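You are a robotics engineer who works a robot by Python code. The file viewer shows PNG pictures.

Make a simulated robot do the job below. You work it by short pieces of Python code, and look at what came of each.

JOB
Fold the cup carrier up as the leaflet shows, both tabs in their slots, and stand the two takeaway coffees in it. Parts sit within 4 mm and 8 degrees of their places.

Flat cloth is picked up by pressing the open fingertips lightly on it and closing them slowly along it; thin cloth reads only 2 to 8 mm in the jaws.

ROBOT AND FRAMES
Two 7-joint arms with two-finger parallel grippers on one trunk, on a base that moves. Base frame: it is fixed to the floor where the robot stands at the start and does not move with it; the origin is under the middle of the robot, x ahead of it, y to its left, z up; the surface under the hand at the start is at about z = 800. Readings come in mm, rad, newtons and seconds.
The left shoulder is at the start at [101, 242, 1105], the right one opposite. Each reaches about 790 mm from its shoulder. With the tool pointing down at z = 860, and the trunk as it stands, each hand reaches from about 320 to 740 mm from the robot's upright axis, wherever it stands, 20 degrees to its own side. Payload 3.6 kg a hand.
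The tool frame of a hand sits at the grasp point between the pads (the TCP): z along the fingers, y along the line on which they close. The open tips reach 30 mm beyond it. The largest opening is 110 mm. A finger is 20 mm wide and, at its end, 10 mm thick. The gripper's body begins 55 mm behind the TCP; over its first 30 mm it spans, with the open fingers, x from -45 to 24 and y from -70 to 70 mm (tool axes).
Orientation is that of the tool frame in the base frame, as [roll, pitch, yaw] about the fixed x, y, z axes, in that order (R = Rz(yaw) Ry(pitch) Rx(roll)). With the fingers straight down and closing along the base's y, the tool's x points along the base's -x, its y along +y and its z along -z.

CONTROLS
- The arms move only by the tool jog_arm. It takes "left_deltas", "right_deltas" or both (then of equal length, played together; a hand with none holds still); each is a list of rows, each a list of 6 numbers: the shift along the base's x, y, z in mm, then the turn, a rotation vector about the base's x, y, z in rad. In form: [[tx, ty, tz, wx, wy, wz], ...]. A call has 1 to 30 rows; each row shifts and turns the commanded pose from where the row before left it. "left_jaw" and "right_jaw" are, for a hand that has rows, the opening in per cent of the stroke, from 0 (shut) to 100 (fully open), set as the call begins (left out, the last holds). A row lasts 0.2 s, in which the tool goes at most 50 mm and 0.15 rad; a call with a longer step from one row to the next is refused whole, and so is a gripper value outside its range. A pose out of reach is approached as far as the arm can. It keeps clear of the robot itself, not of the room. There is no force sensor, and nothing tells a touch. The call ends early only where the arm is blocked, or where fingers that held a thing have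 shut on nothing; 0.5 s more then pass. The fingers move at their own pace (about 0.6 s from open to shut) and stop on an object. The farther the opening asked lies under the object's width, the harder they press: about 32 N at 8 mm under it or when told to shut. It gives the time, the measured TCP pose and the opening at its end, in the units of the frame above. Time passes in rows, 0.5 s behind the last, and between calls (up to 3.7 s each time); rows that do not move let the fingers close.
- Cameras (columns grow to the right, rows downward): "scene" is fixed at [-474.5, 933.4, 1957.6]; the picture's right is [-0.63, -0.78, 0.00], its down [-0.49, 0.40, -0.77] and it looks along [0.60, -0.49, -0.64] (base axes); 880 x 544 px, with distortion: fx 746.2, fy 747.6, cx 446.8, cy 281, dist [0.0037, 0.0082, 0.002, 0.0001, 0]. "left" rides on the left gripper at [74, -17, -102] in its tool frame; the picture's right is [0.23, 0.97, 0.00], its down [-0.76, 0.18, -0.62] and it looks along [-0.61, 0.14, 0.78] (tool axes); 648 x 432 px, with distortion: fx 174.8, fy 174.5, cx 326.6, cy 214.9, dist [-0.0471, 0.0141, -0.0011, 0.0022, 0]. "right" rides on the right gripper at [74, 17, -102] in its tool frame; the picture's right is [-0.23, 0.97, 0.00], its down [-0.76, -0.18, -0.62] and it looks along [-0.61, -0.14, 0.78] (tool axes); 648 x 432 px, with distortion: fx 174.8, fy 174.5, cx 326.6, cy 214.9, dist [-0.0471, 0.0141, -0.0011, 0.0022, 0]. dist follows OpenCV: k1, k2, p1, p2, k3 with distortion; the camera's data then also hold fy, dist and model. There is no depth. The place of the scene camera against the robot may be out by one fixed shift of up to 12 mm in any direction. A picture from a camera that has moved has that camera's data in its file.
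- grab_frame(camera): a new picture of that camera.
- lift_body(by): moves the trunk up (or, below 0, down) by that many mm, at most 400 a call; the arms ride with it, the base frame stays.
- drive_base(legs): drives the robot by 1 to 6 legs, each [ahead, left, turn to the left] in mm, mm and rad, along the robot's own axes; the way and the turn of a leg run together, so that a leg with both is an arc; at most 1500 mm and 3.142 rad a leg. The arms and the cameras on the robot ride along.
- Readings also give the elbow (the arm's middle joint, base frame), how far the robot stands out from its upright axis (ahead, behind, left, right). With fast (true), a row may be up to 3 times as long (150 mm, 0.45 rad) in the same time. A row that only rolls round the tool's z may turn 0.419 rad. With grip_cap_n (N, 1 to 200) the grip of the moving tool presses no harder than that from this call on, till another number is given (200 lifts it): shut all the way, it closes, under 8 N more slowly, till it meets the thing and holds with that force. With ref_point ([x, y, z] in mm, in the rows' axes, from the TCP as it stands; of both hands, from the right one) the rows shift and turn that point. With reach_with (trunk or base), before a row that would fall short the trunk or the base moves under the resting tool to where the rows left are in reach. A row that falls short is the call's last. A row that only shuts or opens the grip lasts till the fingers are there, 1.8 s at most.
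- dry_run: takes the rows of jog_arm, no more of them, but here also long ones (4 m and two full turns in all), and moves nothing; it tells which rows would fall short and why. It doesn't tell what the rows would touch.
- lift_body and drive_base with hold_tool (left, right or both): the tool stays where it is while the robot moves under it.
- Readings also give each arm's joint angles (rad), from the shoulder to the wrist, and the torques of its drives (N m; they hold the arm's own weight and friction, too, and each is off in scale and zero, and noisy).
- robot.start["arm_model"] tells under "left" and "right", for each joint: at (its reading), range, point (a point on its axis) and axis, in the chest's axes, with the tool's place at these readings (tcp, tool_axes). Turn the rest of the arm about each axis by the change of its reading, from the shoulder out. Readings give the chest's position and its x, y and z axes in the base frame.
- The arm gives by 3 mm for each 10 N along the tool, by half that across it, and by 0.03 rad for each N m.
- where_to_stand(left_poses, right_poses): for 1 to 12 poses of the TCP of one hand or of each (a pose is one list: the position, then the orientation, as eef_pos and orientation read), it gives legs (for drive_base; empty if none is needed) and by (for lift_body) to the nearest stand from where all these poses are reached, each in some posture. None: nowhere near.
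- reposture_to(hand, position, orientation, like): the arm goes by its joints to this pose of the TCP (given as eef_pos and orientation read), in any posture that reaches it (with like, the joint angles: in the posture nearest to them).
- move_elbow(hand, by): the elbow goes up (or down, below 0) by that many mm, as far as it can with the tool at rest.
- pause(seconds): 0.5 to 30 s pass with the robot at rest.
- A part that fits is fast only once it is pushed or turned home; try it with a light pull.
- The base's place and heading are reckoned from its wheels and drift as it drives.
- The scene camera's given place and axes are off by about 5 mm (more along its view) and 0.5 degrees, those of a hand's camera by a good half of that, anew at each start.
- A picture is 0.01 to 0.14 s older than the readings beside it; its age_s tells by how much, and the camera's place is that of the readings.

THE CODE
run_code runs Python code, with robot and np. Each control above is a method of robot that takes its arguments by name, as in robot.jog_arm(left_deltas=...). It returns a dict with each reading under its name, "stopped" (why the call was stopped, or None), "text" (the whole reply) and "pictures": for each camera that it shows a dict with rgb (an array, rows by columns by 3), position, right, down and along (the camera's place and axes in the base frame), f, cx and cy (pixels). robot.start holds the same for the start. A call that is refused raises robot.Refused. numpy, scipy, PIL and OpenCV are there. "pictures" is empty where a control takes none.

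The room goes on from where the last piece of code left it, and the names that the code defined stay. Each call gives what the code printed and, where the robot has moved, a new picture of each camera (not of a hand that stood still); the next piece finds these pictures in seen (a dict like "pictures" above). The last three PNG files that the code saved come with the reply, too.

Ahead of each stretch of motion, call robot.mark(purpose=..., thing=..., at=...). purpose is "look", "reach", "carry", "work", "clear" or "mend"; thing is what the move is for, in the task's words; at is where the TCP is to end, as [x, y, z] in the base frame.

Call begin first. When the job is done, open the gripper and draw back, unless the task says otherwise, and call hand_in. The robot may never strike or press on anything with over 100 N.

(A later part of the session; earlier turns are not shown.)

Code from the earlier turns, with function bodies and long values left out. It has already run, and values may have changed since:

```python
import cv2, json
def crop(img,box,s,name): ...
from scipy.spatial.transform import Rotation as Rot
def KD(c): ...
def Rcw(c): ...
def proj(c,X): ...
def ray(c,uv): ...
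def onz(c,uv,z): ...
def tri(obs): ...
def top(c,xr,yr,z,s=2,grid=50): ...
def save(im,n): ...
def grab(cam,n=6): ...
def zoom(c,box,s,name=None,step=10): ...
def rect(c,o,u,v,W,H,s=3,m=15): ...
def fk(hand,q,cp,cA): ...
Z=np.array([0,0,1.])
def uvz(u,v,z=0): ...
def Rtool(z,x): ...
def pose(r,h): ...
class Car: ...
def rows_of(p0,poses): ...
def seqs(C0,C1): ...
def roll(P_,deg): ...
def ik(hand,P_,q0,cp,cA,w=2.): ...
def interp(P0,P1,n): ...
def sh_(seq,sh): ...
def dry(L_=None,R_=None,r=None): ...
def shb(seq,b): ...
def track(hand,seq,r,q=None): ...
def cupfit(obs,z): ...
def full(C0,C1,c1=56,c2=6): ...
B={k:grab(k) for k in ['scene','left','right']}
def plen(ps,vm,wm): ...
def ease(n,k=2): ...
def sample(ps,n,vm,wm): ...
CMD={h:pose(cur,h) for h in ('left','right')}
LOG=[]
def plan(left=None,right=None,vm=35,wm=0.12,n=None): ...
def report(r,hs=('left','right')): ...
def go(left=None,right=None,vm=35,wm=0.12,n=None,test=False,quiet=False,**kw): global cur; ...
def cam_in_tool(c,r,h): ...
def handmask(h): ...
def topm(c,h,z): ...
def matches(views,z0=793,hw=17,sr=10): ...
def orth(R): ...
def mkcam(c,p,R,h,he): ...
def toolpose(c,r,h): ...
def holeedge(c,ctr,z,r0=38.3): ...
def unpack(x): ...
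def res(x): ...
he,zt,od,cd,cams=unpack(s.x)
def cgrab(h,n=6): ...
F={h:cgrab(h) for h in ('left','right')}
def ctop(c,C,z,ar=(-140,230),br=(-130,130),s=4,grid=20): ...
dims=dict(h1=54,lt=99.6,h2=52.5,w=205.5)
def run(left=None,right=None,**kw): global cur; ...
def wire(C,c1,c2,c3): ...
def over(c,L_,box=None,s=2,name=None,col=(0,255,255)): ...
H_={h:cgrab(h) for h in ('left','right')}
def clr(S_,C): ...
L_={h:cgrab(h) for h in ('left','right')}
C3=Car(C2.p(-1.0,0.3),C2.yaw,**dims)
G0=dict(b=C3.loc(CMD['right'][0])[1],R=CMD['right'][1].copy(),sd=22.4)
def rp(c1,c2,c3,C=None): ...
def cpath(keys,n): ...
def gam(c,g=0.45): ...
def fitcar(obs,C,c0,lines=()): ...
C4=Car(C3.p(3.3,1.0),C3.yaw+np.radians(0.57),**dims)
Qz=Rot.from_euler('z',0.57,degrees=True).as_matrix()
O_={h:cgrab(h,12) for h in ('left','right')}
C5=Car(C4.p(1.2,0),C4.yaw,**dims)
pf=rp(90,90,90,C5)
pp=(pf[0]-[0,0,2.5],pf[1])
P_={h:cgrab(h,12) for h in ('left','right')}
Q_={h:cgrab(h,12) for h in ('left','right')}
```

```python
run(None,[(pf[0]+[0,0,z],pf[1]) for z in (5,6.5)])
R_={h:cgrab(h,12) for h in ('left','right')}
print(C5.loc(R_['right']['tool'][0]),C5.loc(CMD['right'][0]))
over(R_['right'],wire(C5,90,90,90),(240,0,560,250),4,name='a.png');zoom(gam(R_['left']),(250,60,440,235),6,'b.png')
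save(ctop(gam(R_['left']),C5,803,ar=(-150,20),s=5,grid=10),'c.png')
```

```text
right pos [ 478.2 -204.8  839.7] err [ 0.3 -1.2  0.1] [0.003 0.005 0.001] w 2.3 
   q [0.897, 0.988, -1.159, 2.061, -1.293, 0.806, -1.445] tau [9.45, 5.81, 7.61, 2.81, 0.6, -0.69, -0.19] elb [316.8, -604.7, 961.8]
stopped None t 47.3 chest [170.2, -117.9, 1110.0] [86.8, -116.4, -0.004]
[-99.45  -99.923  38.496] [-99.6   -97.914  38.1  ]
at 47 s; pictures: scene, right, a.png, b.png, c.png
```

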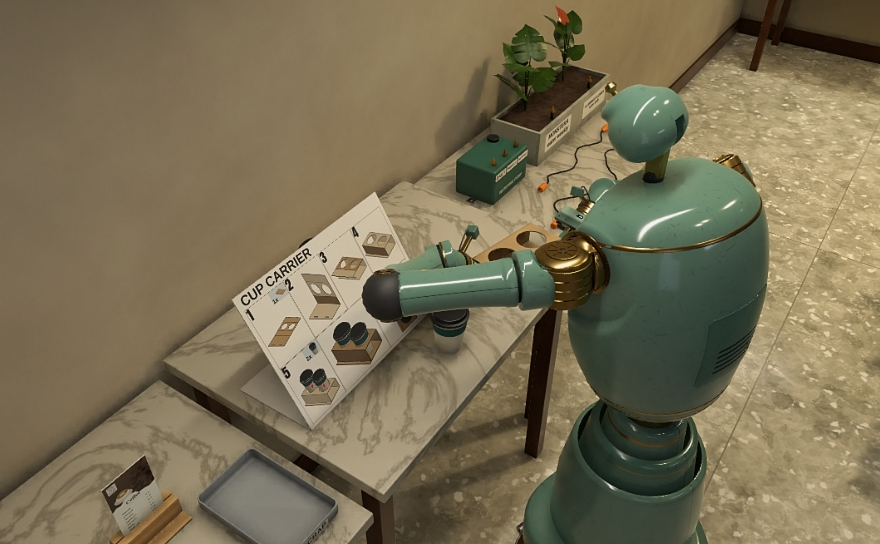

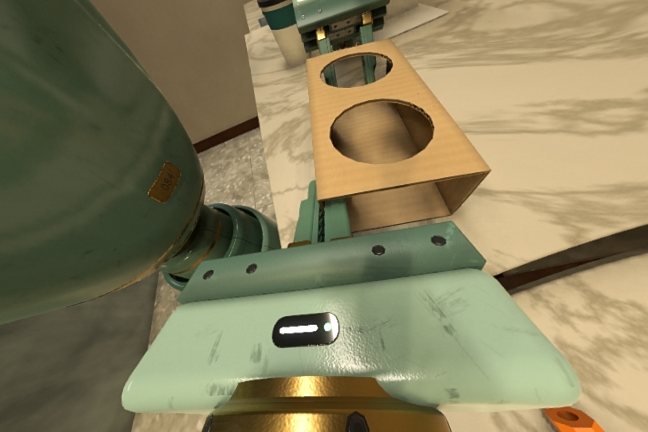

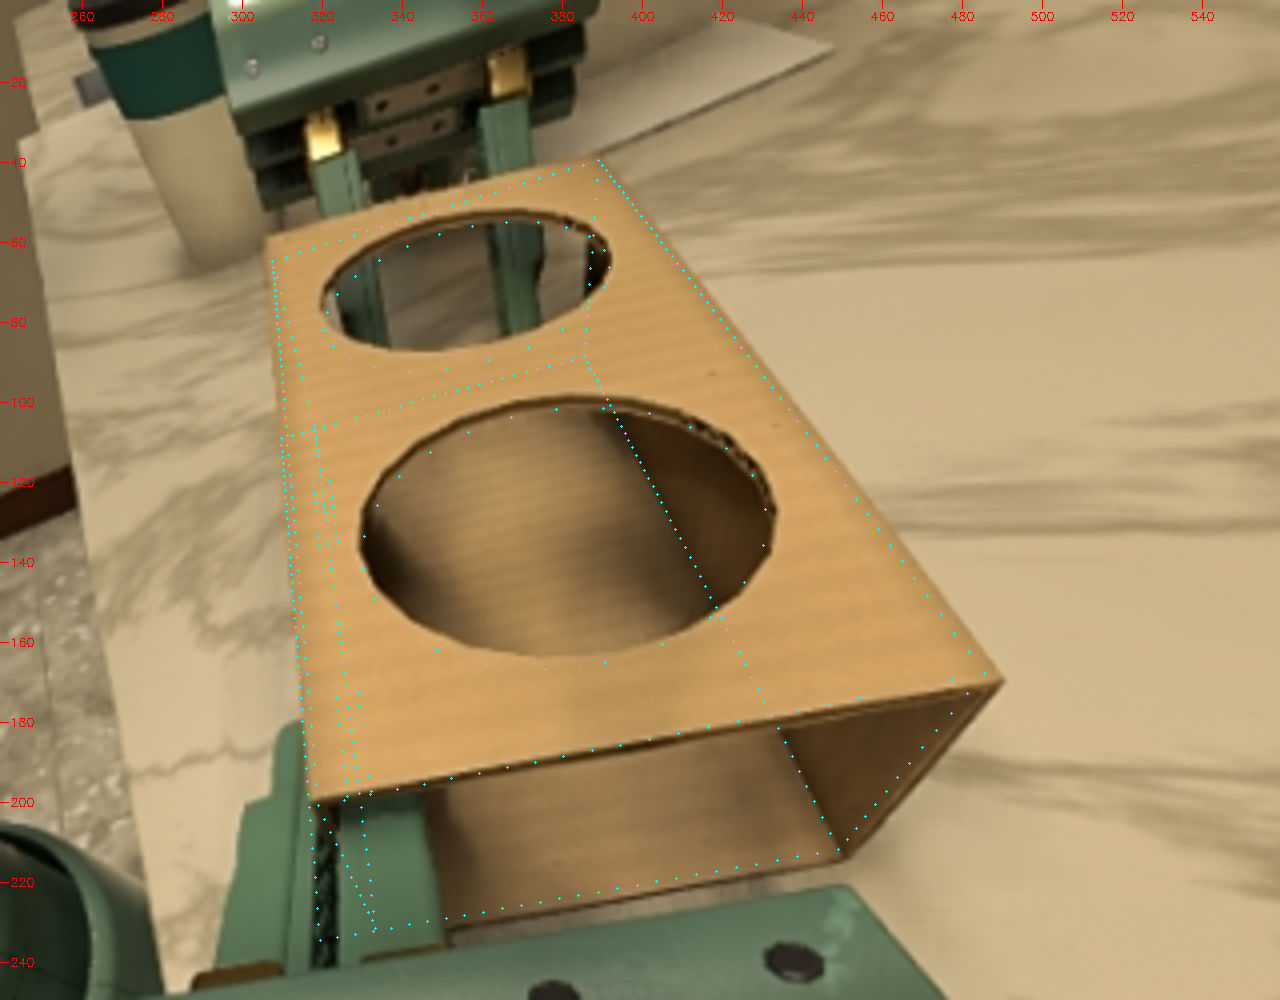

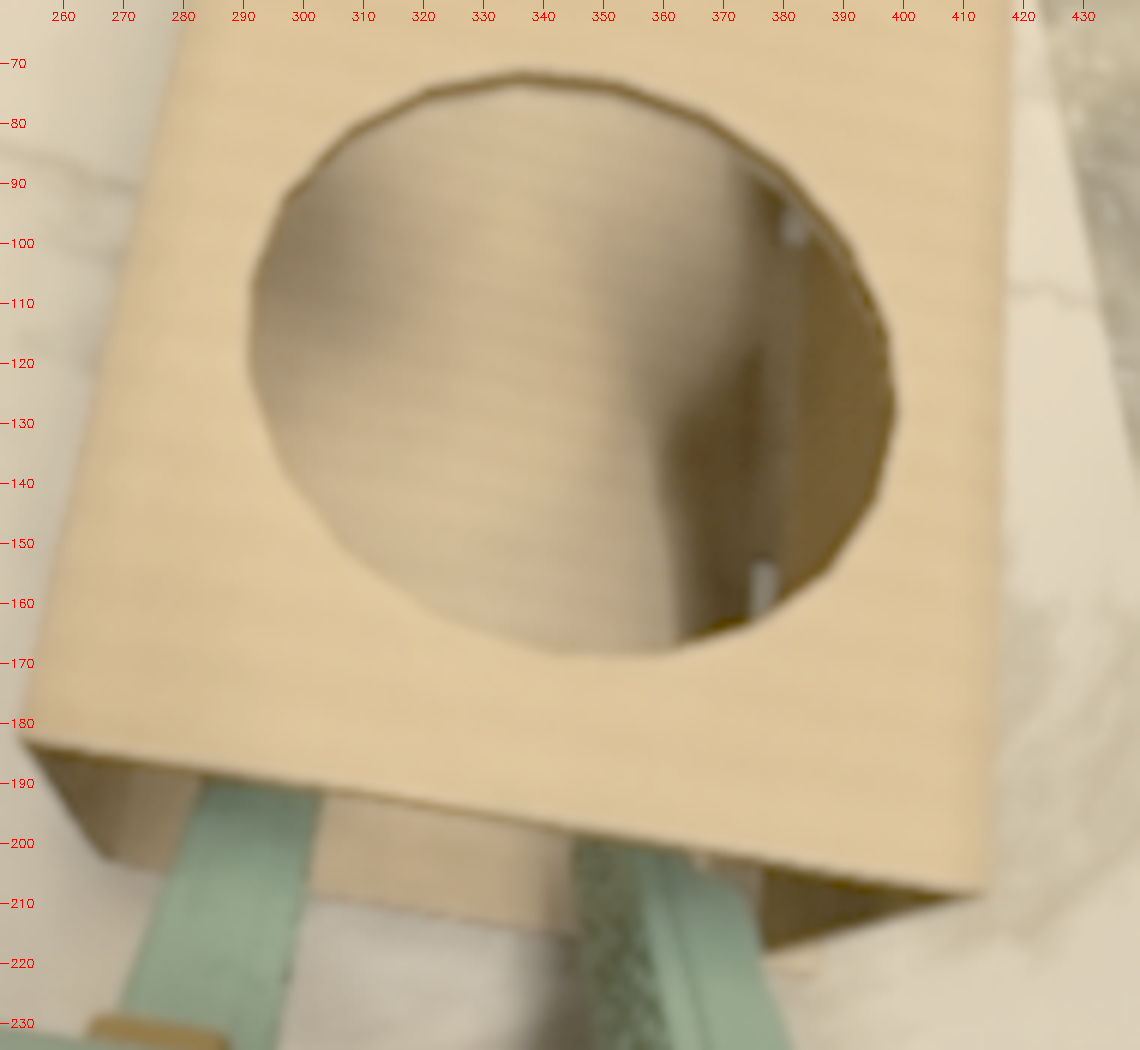

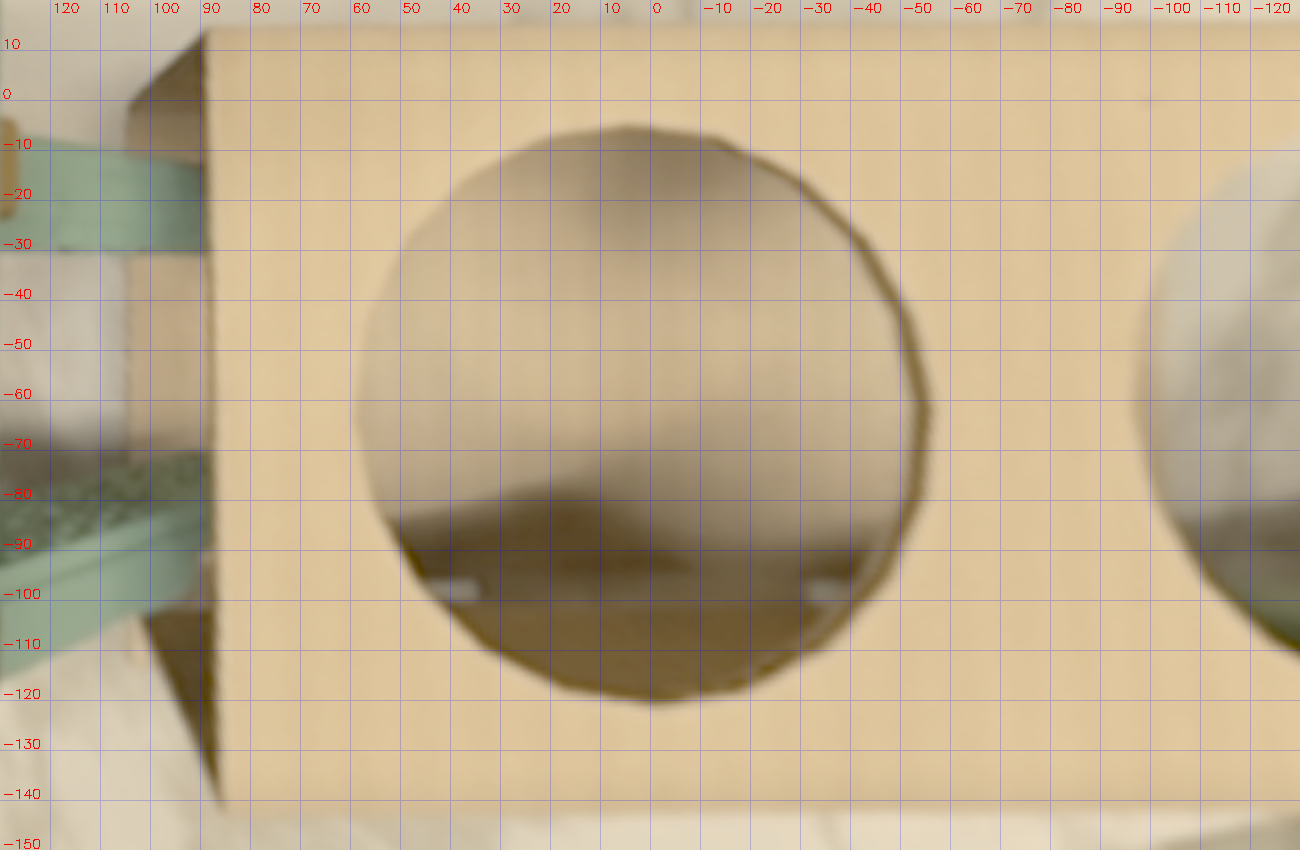

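```python
def flow(c0,c1,pts,win=21):
    g0=cv2.cvtColor(c0['rgb'],cv2.COLOR_RGB2GRAY);g1=cv2.cvtColor(c1['rgb'],cv2.COLOR_RGB2GRAY)
    g1=np.clip(g1*(g0[60:200,330:560].mean()/g1[60:200,330:560].mean()),0,255).astype(np.uint8)
    p=np.array(pts,np.float32).reshape(-1,1,2);q,s_,e=cv2.calcOpticalFlowPyrLK(g0,g1,p,None,winSize=(win,win),maxLevel=2);return (q-p).reshape(-1,2)
ptsR={'cr2R':(493,165),'cr1R':(453,211),'cr3R':(318,199),'cr3L':(306,58),'cr2L':(389,33),'holeR':(434,125),'mark base':(380,213),'leaflet':(447,9),'gold':(319,28),'gap':(560,255)}
for nm,X in (('O',O_),('Q',Q_),('R',R_)):
    print(nm,{k:np.round(v,2).tolist() for k,v in zip(ptsR,flow(P_['right'],X['right'],list(ptsR.values()),13).astype(float))})
ptsL={'cr2L':(254,184),'cr3L':(407,210),'cr1L':(267,202),'hole far':(336,75),'hole a':(395,132),'marble':(255,86)}
for nm,X in (('O',O_),('Q',Q_),('R',R_)):
    print(nm,{k:np.round(v,2).tolist() for k,v in zip(ptsL,flow(P_['left'],X['left'],list(ptsL.values()),15).astype(float))})
def side(c,C,b0,s=8,ar=(-125,15),zr=(-12,72)):
    aa=np.arange(ar[0],ar[1],1/s);zz=np.arange(zr[1],zr[0],-1/s);Aa,Zz=np.meshgrid(aa,zz)
    X=C.O+Aa.ravel()[:,None]*C.a+b0*C.b+Zz.ravel()[:,None]*Z;uv=proj(c,X).astype(np.float32)
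    im=cv2.remap(c['rgb'],uv[:,0].reshape(Aa.shape),uv[:,1].reshape(Aa.shape),cv2.INTER_CUBIC)
    for z in (0,54):
        im[int((zr[1]-z)*s),::6]=(0,255,255)
    for a in (0,-99.6): im[::6,int((a-ar[0])*s)]=(0,255,255)
    return im
save(np.vstack([side(P_['right'],C5,-103.6),side(P_['left'],C5,104.3)]),'a.png')
for c_,r in LOG[-5:]: print(r['right_joint torques'],r['left_joint torques'],r['left_eef_pos'])
```

```text
O {'cr2R': [-1.25, 2.08], 'cr1R': [1.13, 0.67], 'cr3R': [0.15, 0.15], 'cr3L': [0.64, 0.41], 'cr2L': [0.06, 0.08], 'holeR': [-0.22, 1.66], 'mark base': [0.88, 1.94], 'leaflet': [2.06, -3.06], 'gold': [0.84, 3.27], 'gap': [5.49, -0.8]}
Q {'cr2R': [-0.31, 0.27], 'cr1R': [-0.22, 0.23], 'cr3R': [0.09, 0.04], 'cr3L': [0.13, 0.63], 'cr2L': [-0.12, 0.3], 'holeR': [-0.09, 0.2], 'mark base': [0.03, 0.43], 'leaflet': [-0.06, -0.39], 'gold': [-0.1, 1.18], 'gap': [-0.68, -0.04]}
R {'cr2R': [-4.65, 5.44], 'cr1R': [-2.24, 2.76], 'cr3R': [0.15, -0.04], 'cr3L': [0.65, 1.38], 'cr2L': [-1.1, 3.7], 'holeR': [-1.45, 4.97], 'mark base': [-0.97, 3.92], 'leaflet': [-1.31, 3.18], 'gold': [0.84, 5.79], 'gap': [-5.46, 0.84]}
O {'cr2L': [0.4, 0.51], 'cr3L': [3.86, -0.37], 'cr1L': [0.19, 0.18], 'hole far': [1.76, -1.67], 'hole a': [3.14, -2.89], 'marble': [0.69, 0.4]}
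Q {'cr2L': [-0.48, 0.36], 'cr3L': [0.48, -0.18], 'cr1L': [-0.33, 0.1], 'hole far': [-0.47, -0.61], 'hole a': [0.05, -0.77], 'marble': [-0.14, 0.22]}
R {'cr2L': [-0.27, -0.3], 'cr3L': [4.51, -1.28], 'cr1L': [-0.18, -0.32], 'hole far': [1.5, -2.99], 'hole a': [3.27, -4.39], 'marble': [0.69, 0.52]}
[10.51, 4.44, 7.57, 2.17, 0.66, -0.74, -0.32] [7.8, 0.56, 3.02, 0.47, -0.16, 0.24, -0.01] [510.9, 5.4, 830.7]
[9.28, 4.82, 7.01, 2.74, 0.55, -1.04, -0.13] [7.91, 1.07, 3.18, 1.01, -0.1, 0.33, -0.07] [510.9, 5.5, 830.6]
[5.86, 6.69, 3.9, -1.05, -0.54, -0.62, -0.09] [7.51, 0.34, 3.2, 0.84, -0.1, 0.26, -0.06] [510.5, 5.7, 830.7]
[10.56, 4.18, 7.43, 2.85, 0.71, -0.85, -0.27] [7.51, 0.32, 3.19, 0.85, -0.13, 0.25, -0.08] [511.0, 5.4, 830.6]
[9.45, 5.81, 7.61, 2.81, 0.6, -0.69, -0.19] [7.73, 0.78, 3.14, 0.72, -0.13, 0.32, -0.05] [511.1, 5.5, 830.7]
at 47 s; pictures: a.png
```

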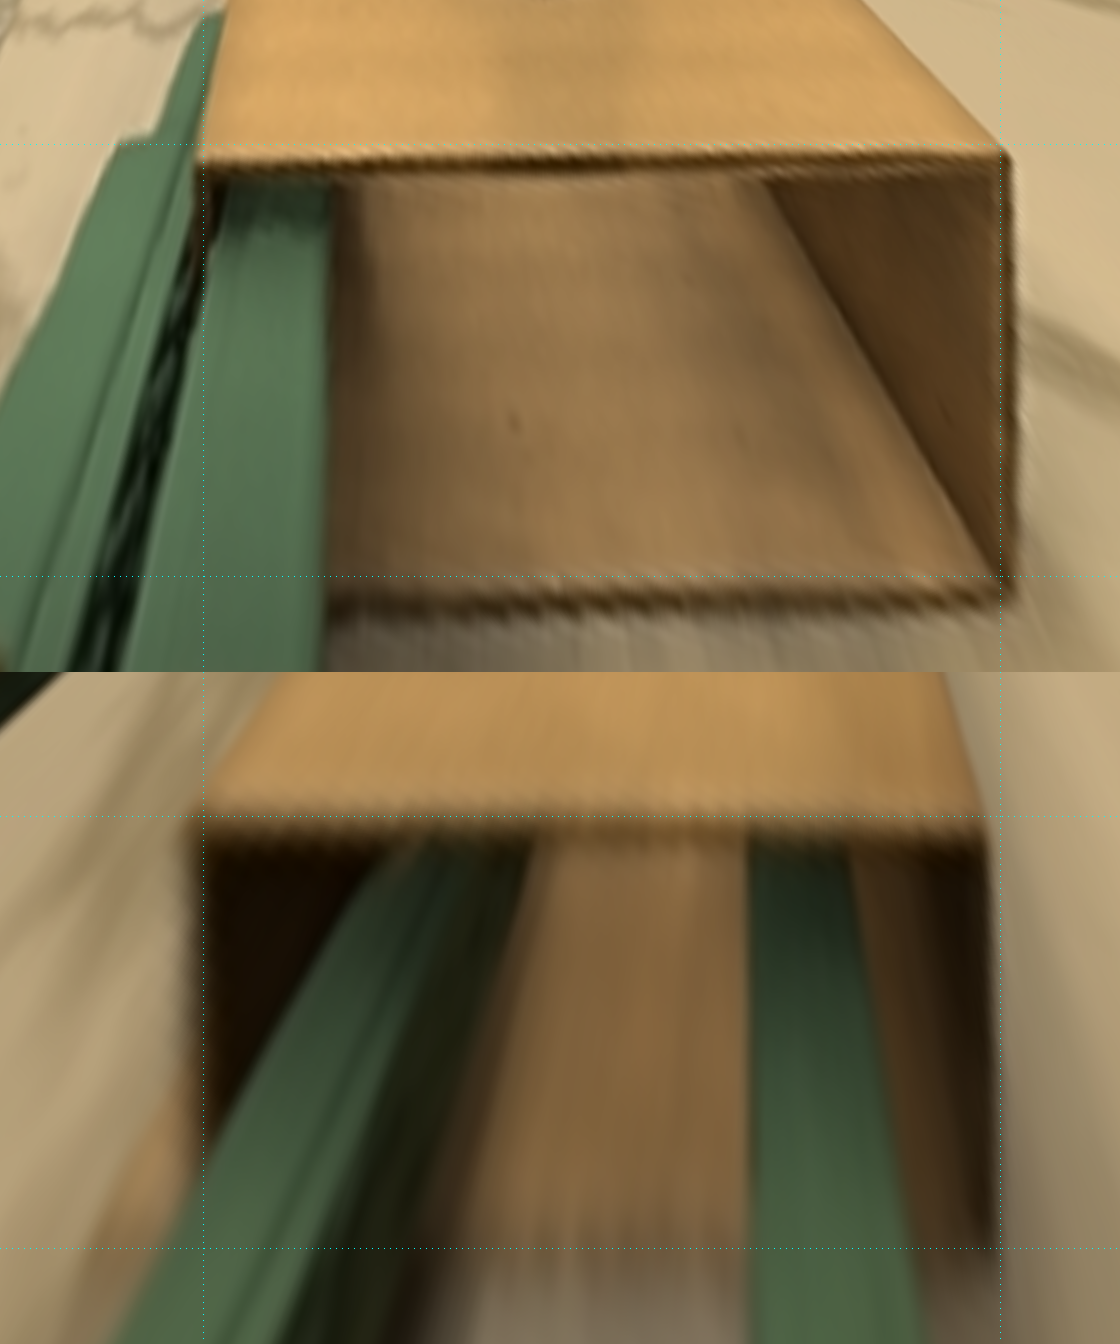

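```python
pf=(pf[0]+0.3*C5.a,pf[1])
robot.mark(purpose="work",thing="both tabs into their slots",at=list(pf[0]))
run(None,[(pf[0]+[0,0,z],pf[1]) for z in (5,3,1,-1,-2.7,-4)])
S2={h:cgrab(h,12) for h in ('left','right')}
print(C5.loc(S2['right']['tool'][0]),C5.loc(CMD['right'][0]))
print({k:np.round(v,2).tolist() for k,v in zip(ptsR,flow(P_['right'],S2['right'],list(ptsR.values()),13).astype(float))})
print({k:np.round(v,2).tolist() for k,v in zip(ptsL,flow(P_['left'],S2['left'],list(ptsL.values()),15).astype(float))})
save(ctop(gam(S2['left']),C5,803,ar=(-150,20),s=5,grid=10),'c.png')
```

```text
right pos [ 478.2 -204.5  833. ] err [ 0.  -0.9  3.9] [ 0.002 -0.006  0.   ] w 2.3 
   q [0.883, 0.981, -1.159, 2.046, -1.29, 0.803, -1.473] tau [4.91, 6.43, 2.04, -1.91, -1.26, -0.8, 0.05] elb [316.5, -604.7, 957.9]
stopped None t 48.7 chest [169.9, -116.9, 1109.7] [86.7, -116.4, -0.004]
[-99.692 -99.69   32.112] [-99.3   -97.914  27.6  ]
{'cr2R': [-0.22, 0.12], 'cr1R': [-0.13, 0.31], 'cr3R': [-0.12, -0.15], 'cr3L': [0.01, 0.83], 'cr2L': [-0.15, 0.81], 'holeR': [-0.24, 0.15], 'mark base': [-0.1, 0.11], 'leaflet': [-1.02, 1.33], 'gold': [-0.4, 0.79], 'gap': [-0.92, -0.42]}
{'cr2L': [-1.1, -0.71], 'cr3L': [-1.13, -0.36], 'cr1L': [-0.91, -0.75], 'hole far': [-0.88, -0.57], 'hole a': [-0.77, -0.64], 'marble': [-0.88, -0.02]}
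at 49 s; pictures: scene, right, c.png
```

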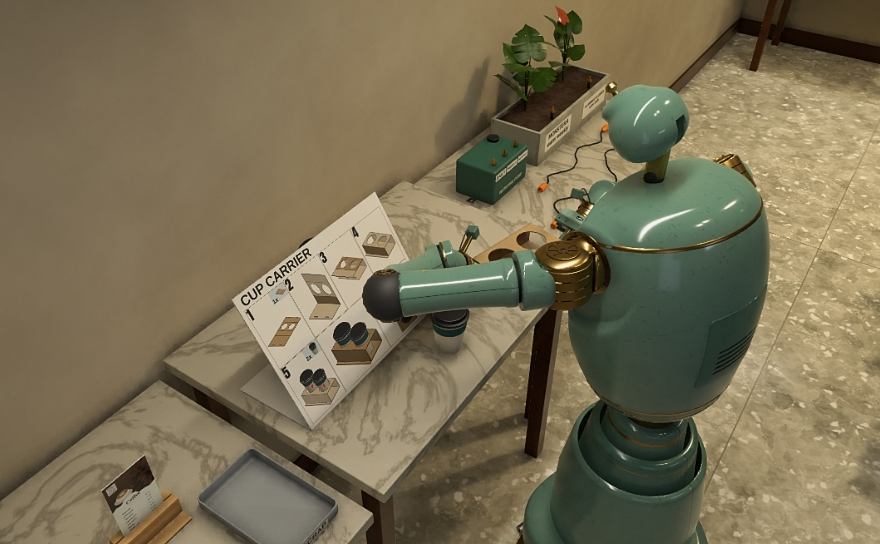

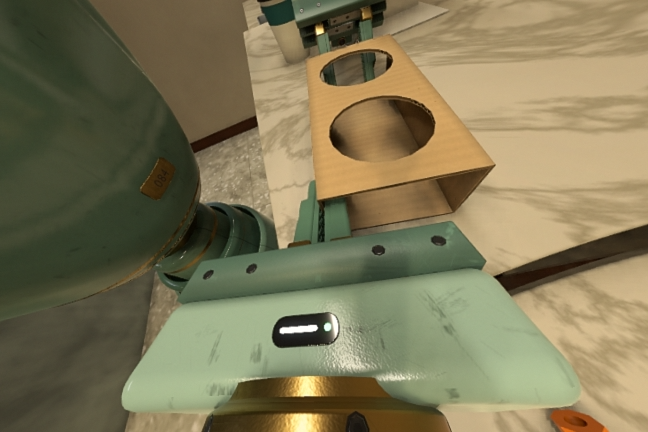

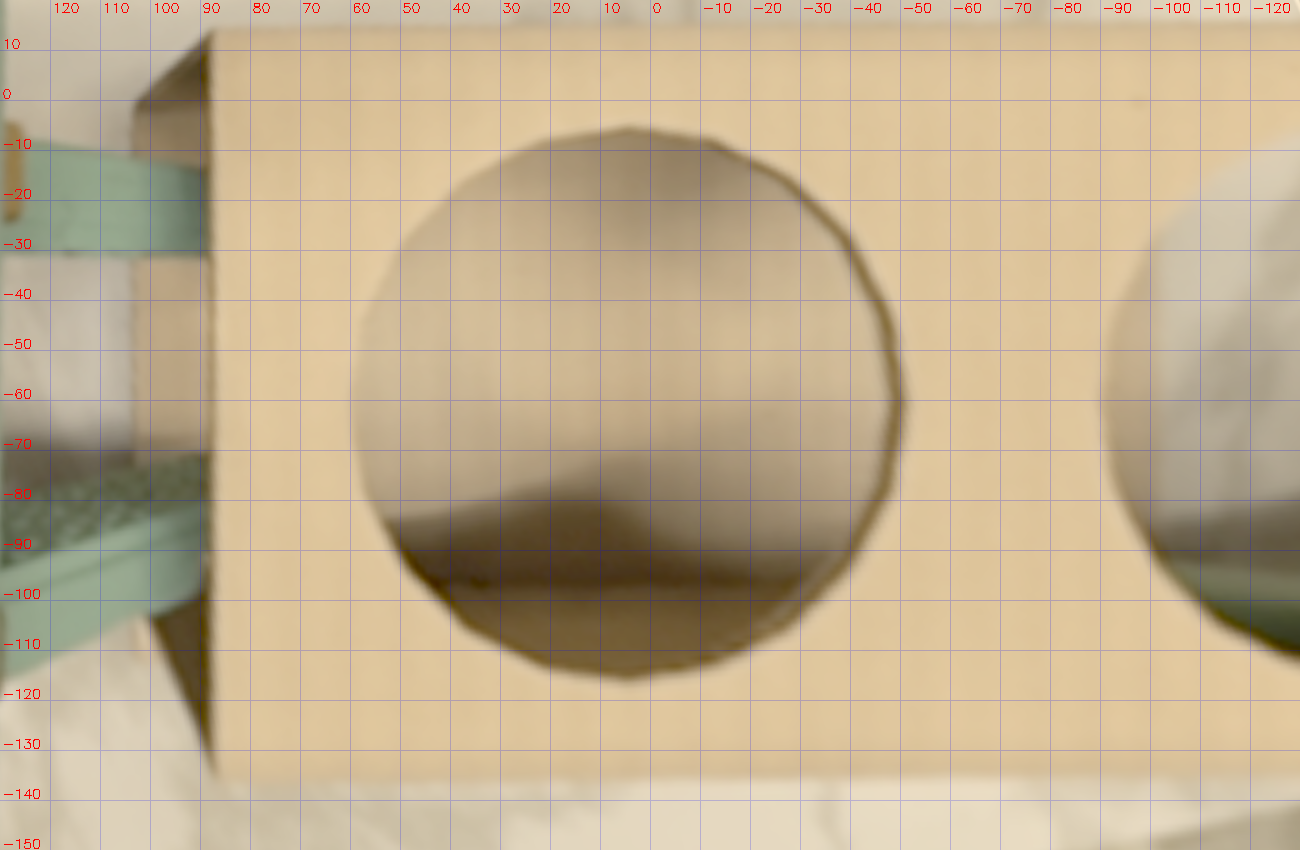

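```python
robot.mark(purpose="work",thing="light pull on the tabs",at=list(pf[0]+[0,0,3]))
run(None,[(pf[0]+[0,0,z],pf[1]) for z in (-1.5,1,3)])
T2={h:cgrab(h,12) for h in ('left','right')}
print(C5.loc(T2['right']['tool'][0]),C5.loc(CMD['right'][0]))
print({k:np.round(v,2).tolist() for k,v in zip(ptsR,flow(S2['right'],T2['right'],list(ptsR.values()),13).astype(float))})
print({k:np.round(v,2).tolist() for k,v in zip(ptsL,flow(S2['left'],T2['left'],list(ptsL.values()),15).astype(float))})
save(ctop(gam(T2['left']),C5,803,ar=(-150,20),s=5,grid=10),'c.png')
```

```text
right pos [ 478.4 -205.4  834.3] err [ 0.2 -1.8 -1.8] [0.002 0.004 0.001] w 2.3 
   q [0.888, 0.983, -1.159, 2.049, -1.29, 0.808, -1.463] tau [10.27, 4.3, 7.85, 2.64, 0.57, -0.75, -0.09] elb [317.9, -603.6, 955.8]
stopped None t 49.5 chest [169.9, -118.4, 1108.8] [86.8, -116.4, -0.004]
[ -99.258 -100.085   33.286] [-99.3   -97.914  34.6  ]
{'cr2R': [-0.17, -0.01], 'cr1R': [-0.12, 0.1], 'cr3R': [0.06, -0.04], 'cr3L': [0.41, 0.07], 'cr2L': [-0.18, 0.05], 'holeR': [-0.03, -0.01], 'mark base': [0.48, 0.35], 'leaflet': [0.02, -0.58], 'gold': [0.17, 0.63], 'gap': [0.12, -0.16]}
{'cr2L': [0.39, 0.3], 'cr3L': [1.18, -0.15], 'cr1L': [0.44, 0.46], 'hole far': [0.43, -0.35], 'hole a': [0.62, -0.52], 'marble': [0.26, 0.09]}
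at 50 s; pictures: scene, c.png
```

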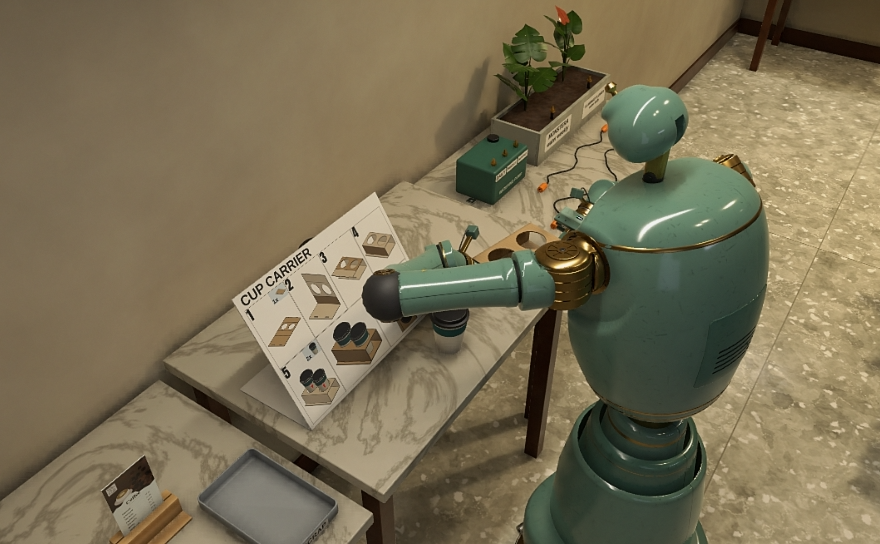

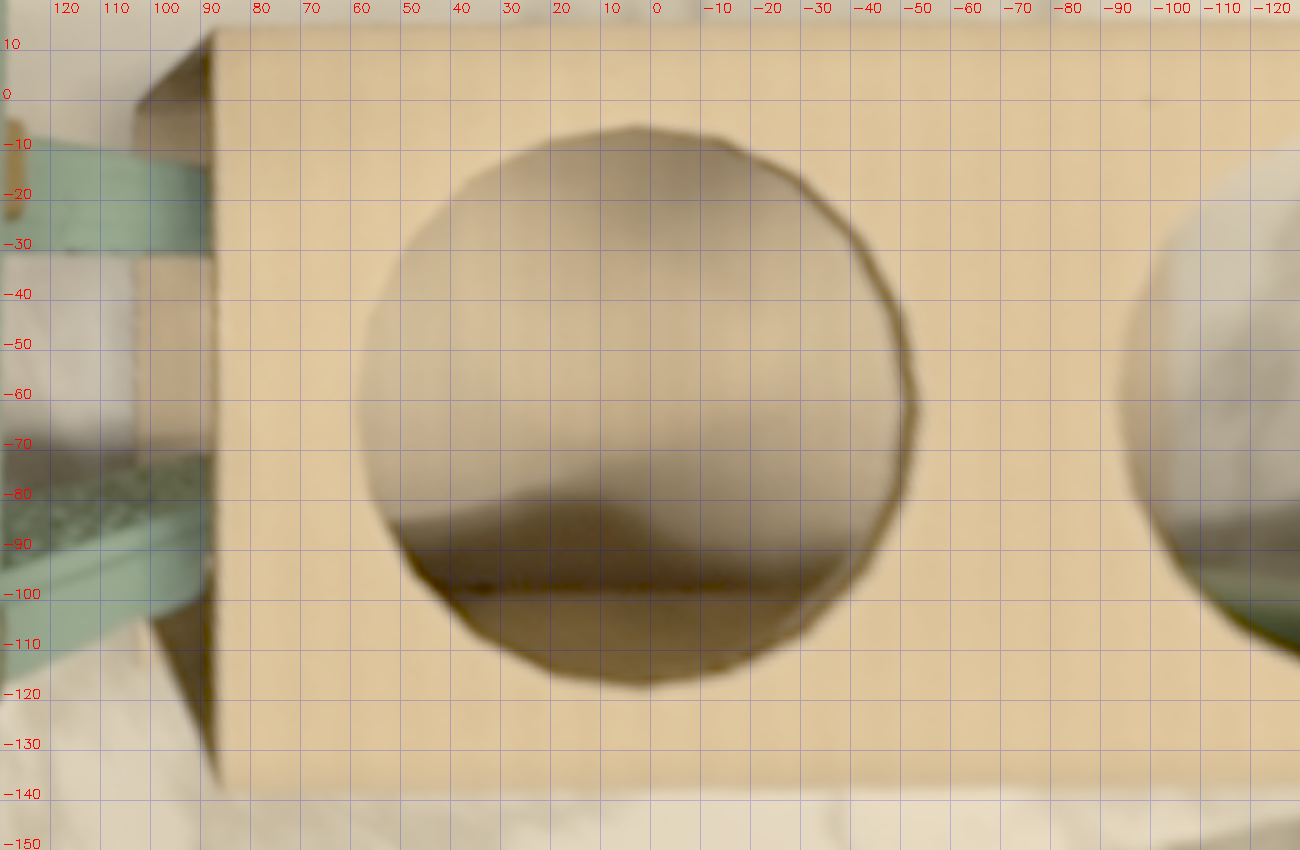

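```python
cur=robot.pause(seconds=1.0);report(cur,['right'])
T3={h:cgrab(h,12) for h in ('left','right')}
print(C5.loc(T3['right']['tool'][0]),C5.loc(CMD['right'][0]))
print({k:np.round(v,2).tolist() for k,v in zip(ptsR,flow(S2['right'],T3['right'],list(ptsR.values()),13).astype(float))})
print({k:np.round(v,2).tolist() for k,v in zip(ptsL,flow(S2['left'],T3['left'],list(ptsL.values()),15).astype(float))})
```

```text
right pos [ 478.3 -205.4  834.7] err [ 0.1 -1.8 -1.4] [0.002 0.006 0.002] w 2.3 
   q [0.888, 0.984, -1.157, 2.051, -1.292, 0.808, -1.459] tau [9.24, 4.88, 6.58, 4.15, 0.8, -0.62, -0.17] elb [319.3, -608.7, 957.5]
stopped None t 50.5 chest [170.0, -118.4, 1108.9] [86.8, -116.4, -0.004]
[ -99.406 -100.077   33.704] [-99.3   -97.914  34.6  ]
{'cr2R': [-0.46, 0.51], 'cr1R': [-0.5, 0.26], 'cr3R': [0.2, -0.06], 'cr3L': [0.42, 0.24], 'cr2L': [-0.09, 0.21], 'holeR': [-0.02, 0.62], 'mark base': [0.02, 0.65], 'leaflet': [-0.22, -0.53], 'gold': [0.13, 1.4], 'gap': [-0.48, -0.15]}
{'cr2L': [0.08, 0.18], 'cr3L': [1.48, -0.36], 'cr1L': [0.49, 0.47], 'hole far': [0.3, -0.86], 'hole a': [0.82, -1.17], 'marble': [0.37, 0.07]}
at 51 s; pictures: scene
```

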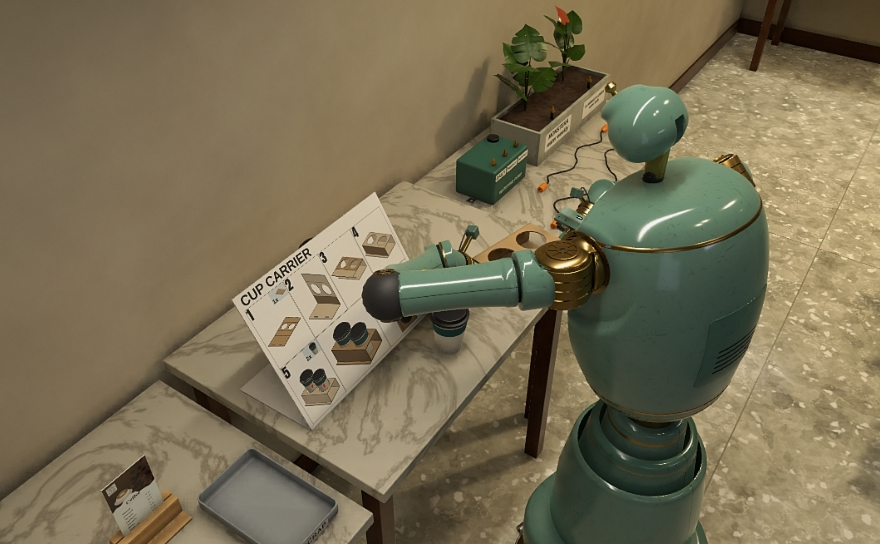

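```python
robot.mark(purpose="work",thing="both tabs into their slots",at=list(pf[0]))
run(None,[(pf[0]+[0,0,z],pf[1]) for z in (1,-1,-2.5)])
U2={h:cgrab(h,12) for h in ('left','right')}
robot.mark(purpose="clear",thing="cup carrier",at=list(pf[0]-60*C5.b+20*Z))
run(None,[CMD['right']],right_jaw=13)
V2={h:cgrab(h,12) for h in ('left','right')}
for X in (U2,V2): print({k:np.round(v,2).tolist() for k,v in zip(ptsL,flow(S2['left'],X['left'],list(ptsL.values()),15).astype(float))})
save(np.vstack([side(U2['right'],C5,-104.6),side(V2['right'],C5,-104.6)]),'a.png')
save(ctop(gam(V2['left']),C5,803,ar=(-150,20),s=5,grid=10),'c.png')
```

```text
right pos [ 478.4 -204.3  833.8] err [ 0.2 -0.7  3.2] [ 0.006 -0.004  0.002] w 2.3 
   q [0.881, 0.981, -1.157, 2.047, -1.292, 0.803, -1.471] tau [6.01, 5.01, 3.22, 1.11, -0.26, -0.45, 0.03] elb [319.5, -604.7, 957.8]
stopped None t 51.2 chest [169.2, -118.3, 1109.6] [86.7, -116.5, -0.004]
right pos [ 478.2 -203.8  831.2] err [ 0.  -0.2  0.6] [ 0.009  0.003 -0.007] w 14.1 
   q [0.871, 0.979, -1.155, 2.042, -1.286, 0.794, -1.473] tau [8.47, 4.24, 6.21, 3.66, 0.69, -0.31, -0.22] elb [312.7, -601.4, 954.2]
stopped None t 51.8 chest [169.7, -117.3, 1109.6] [86.8, -116.4, -0.004]
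{'cr2L': [0.51, 0.11], 'cr3L': [0.52, 0.09], 'cr1L': [0.36, 0.24], 'hole far': [0.45, 0.11], 'hole a': [0.41, 0.05], 'marble': [0.32, 0.09]}
{'cr2L': [1.46, 0.5], 'cr3L': [1.02, 0.41], 'cr1L': [1.05, 0.48], 'hole far': [1.26, 0.48], 'hole a': [1.18, 0.54], 'marble': [0.56, 0.19]}
at 52 s; pictures: scene, right, a.png, c.png
```

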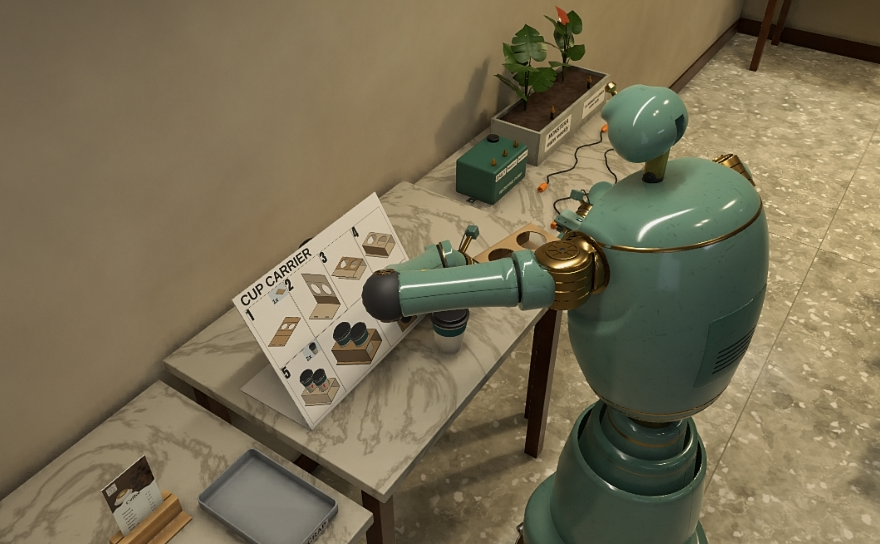

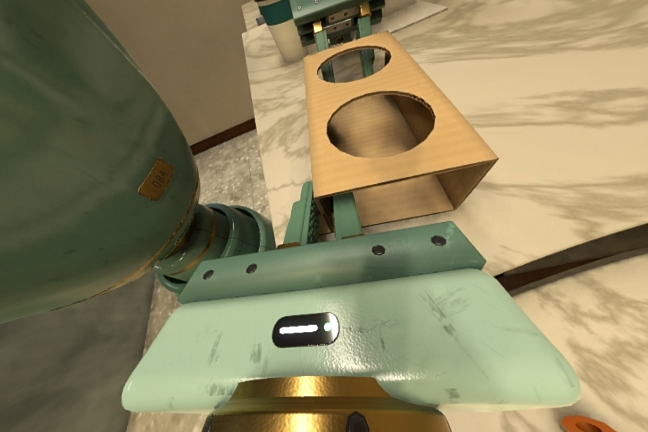

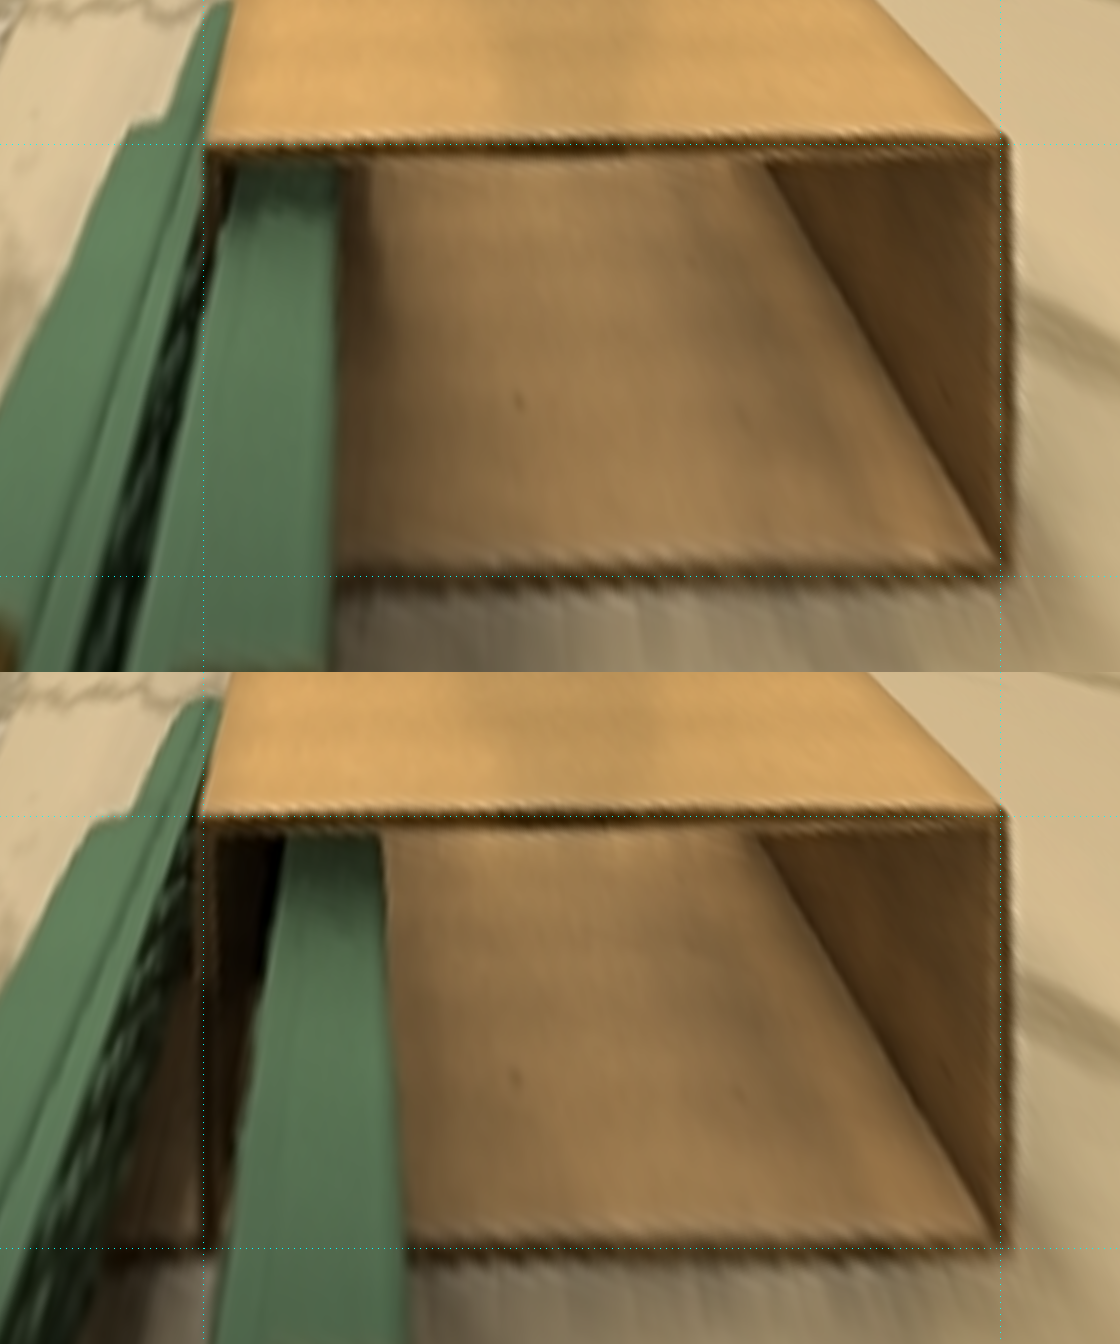

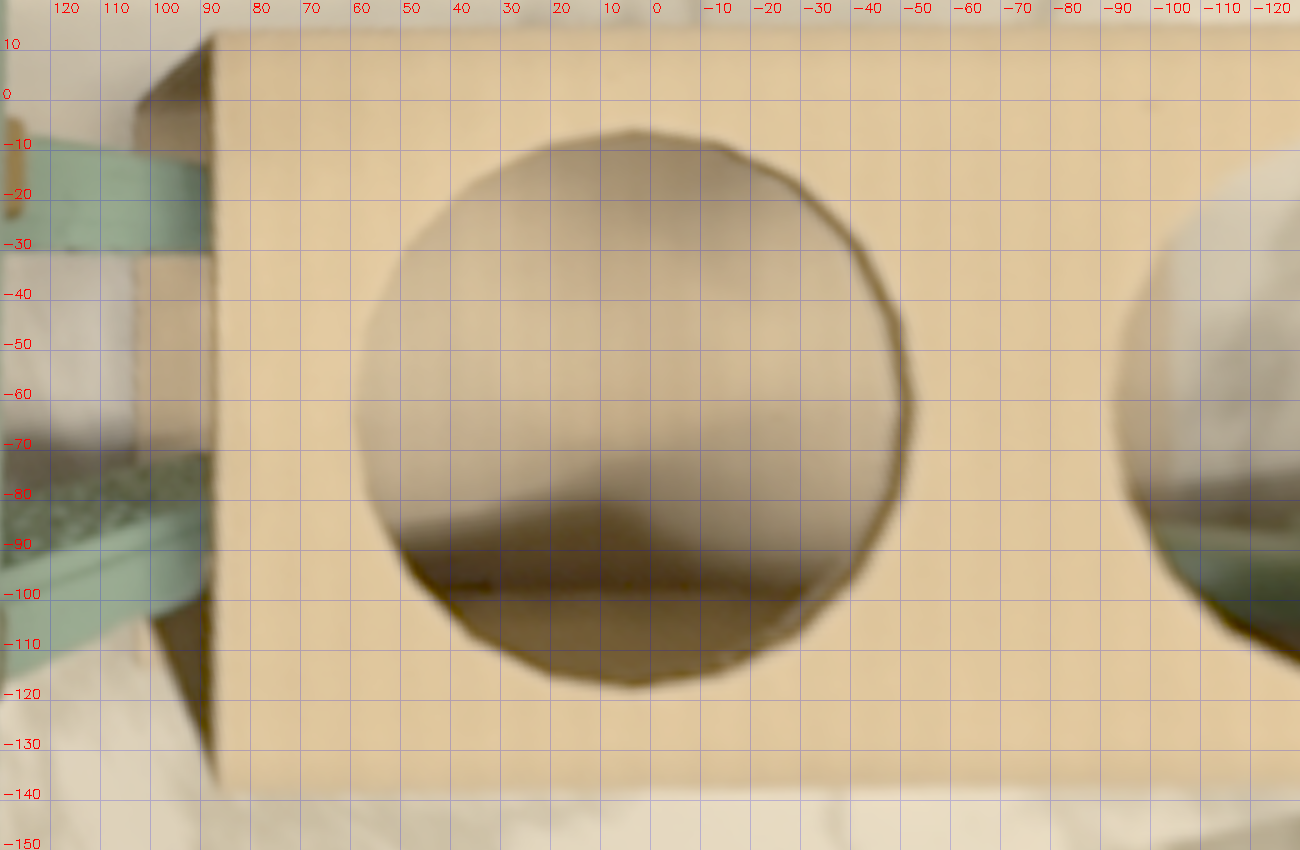

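```python
def cupw(c,prof=((27.5,0),(40,90),(42,92),(42,96),(38.5,97),(37.5,104))):
    return [[np.array([c[0]+r*np.cos(t),c[1]+r*np.sin(t),(c[2] if len(c)>2 else 800)+z]) for t in np.linspace(0,2*np.pi,25)] for r,z in prof]
def hst(ims):
    h=max(i.shape[0] for i in ims);return np.hstack([np.pad(i,((0,h-i.shape[0]),(0,4),(0,0))) for i in ims])
save(hst([zoom(cams[3],(510,170,605,240),7),zoom(H_['left'],(450,160,530,240),7)]),'a.png')
save(hst([zoom(L_['right'],(180,0,270,75),7),zoom(F['left'],(495,275,648,400),5)]),'b.png')
save(hst([zoom(cams[2],(365,90,440,165),7),zoom(R_['right'],(245,0,320,75),7),zoom(B['scene'],(420,290,480,365),7)]),'c.png')
```

```text
at 52 s; pictures: a.png, b.png, c.png
```

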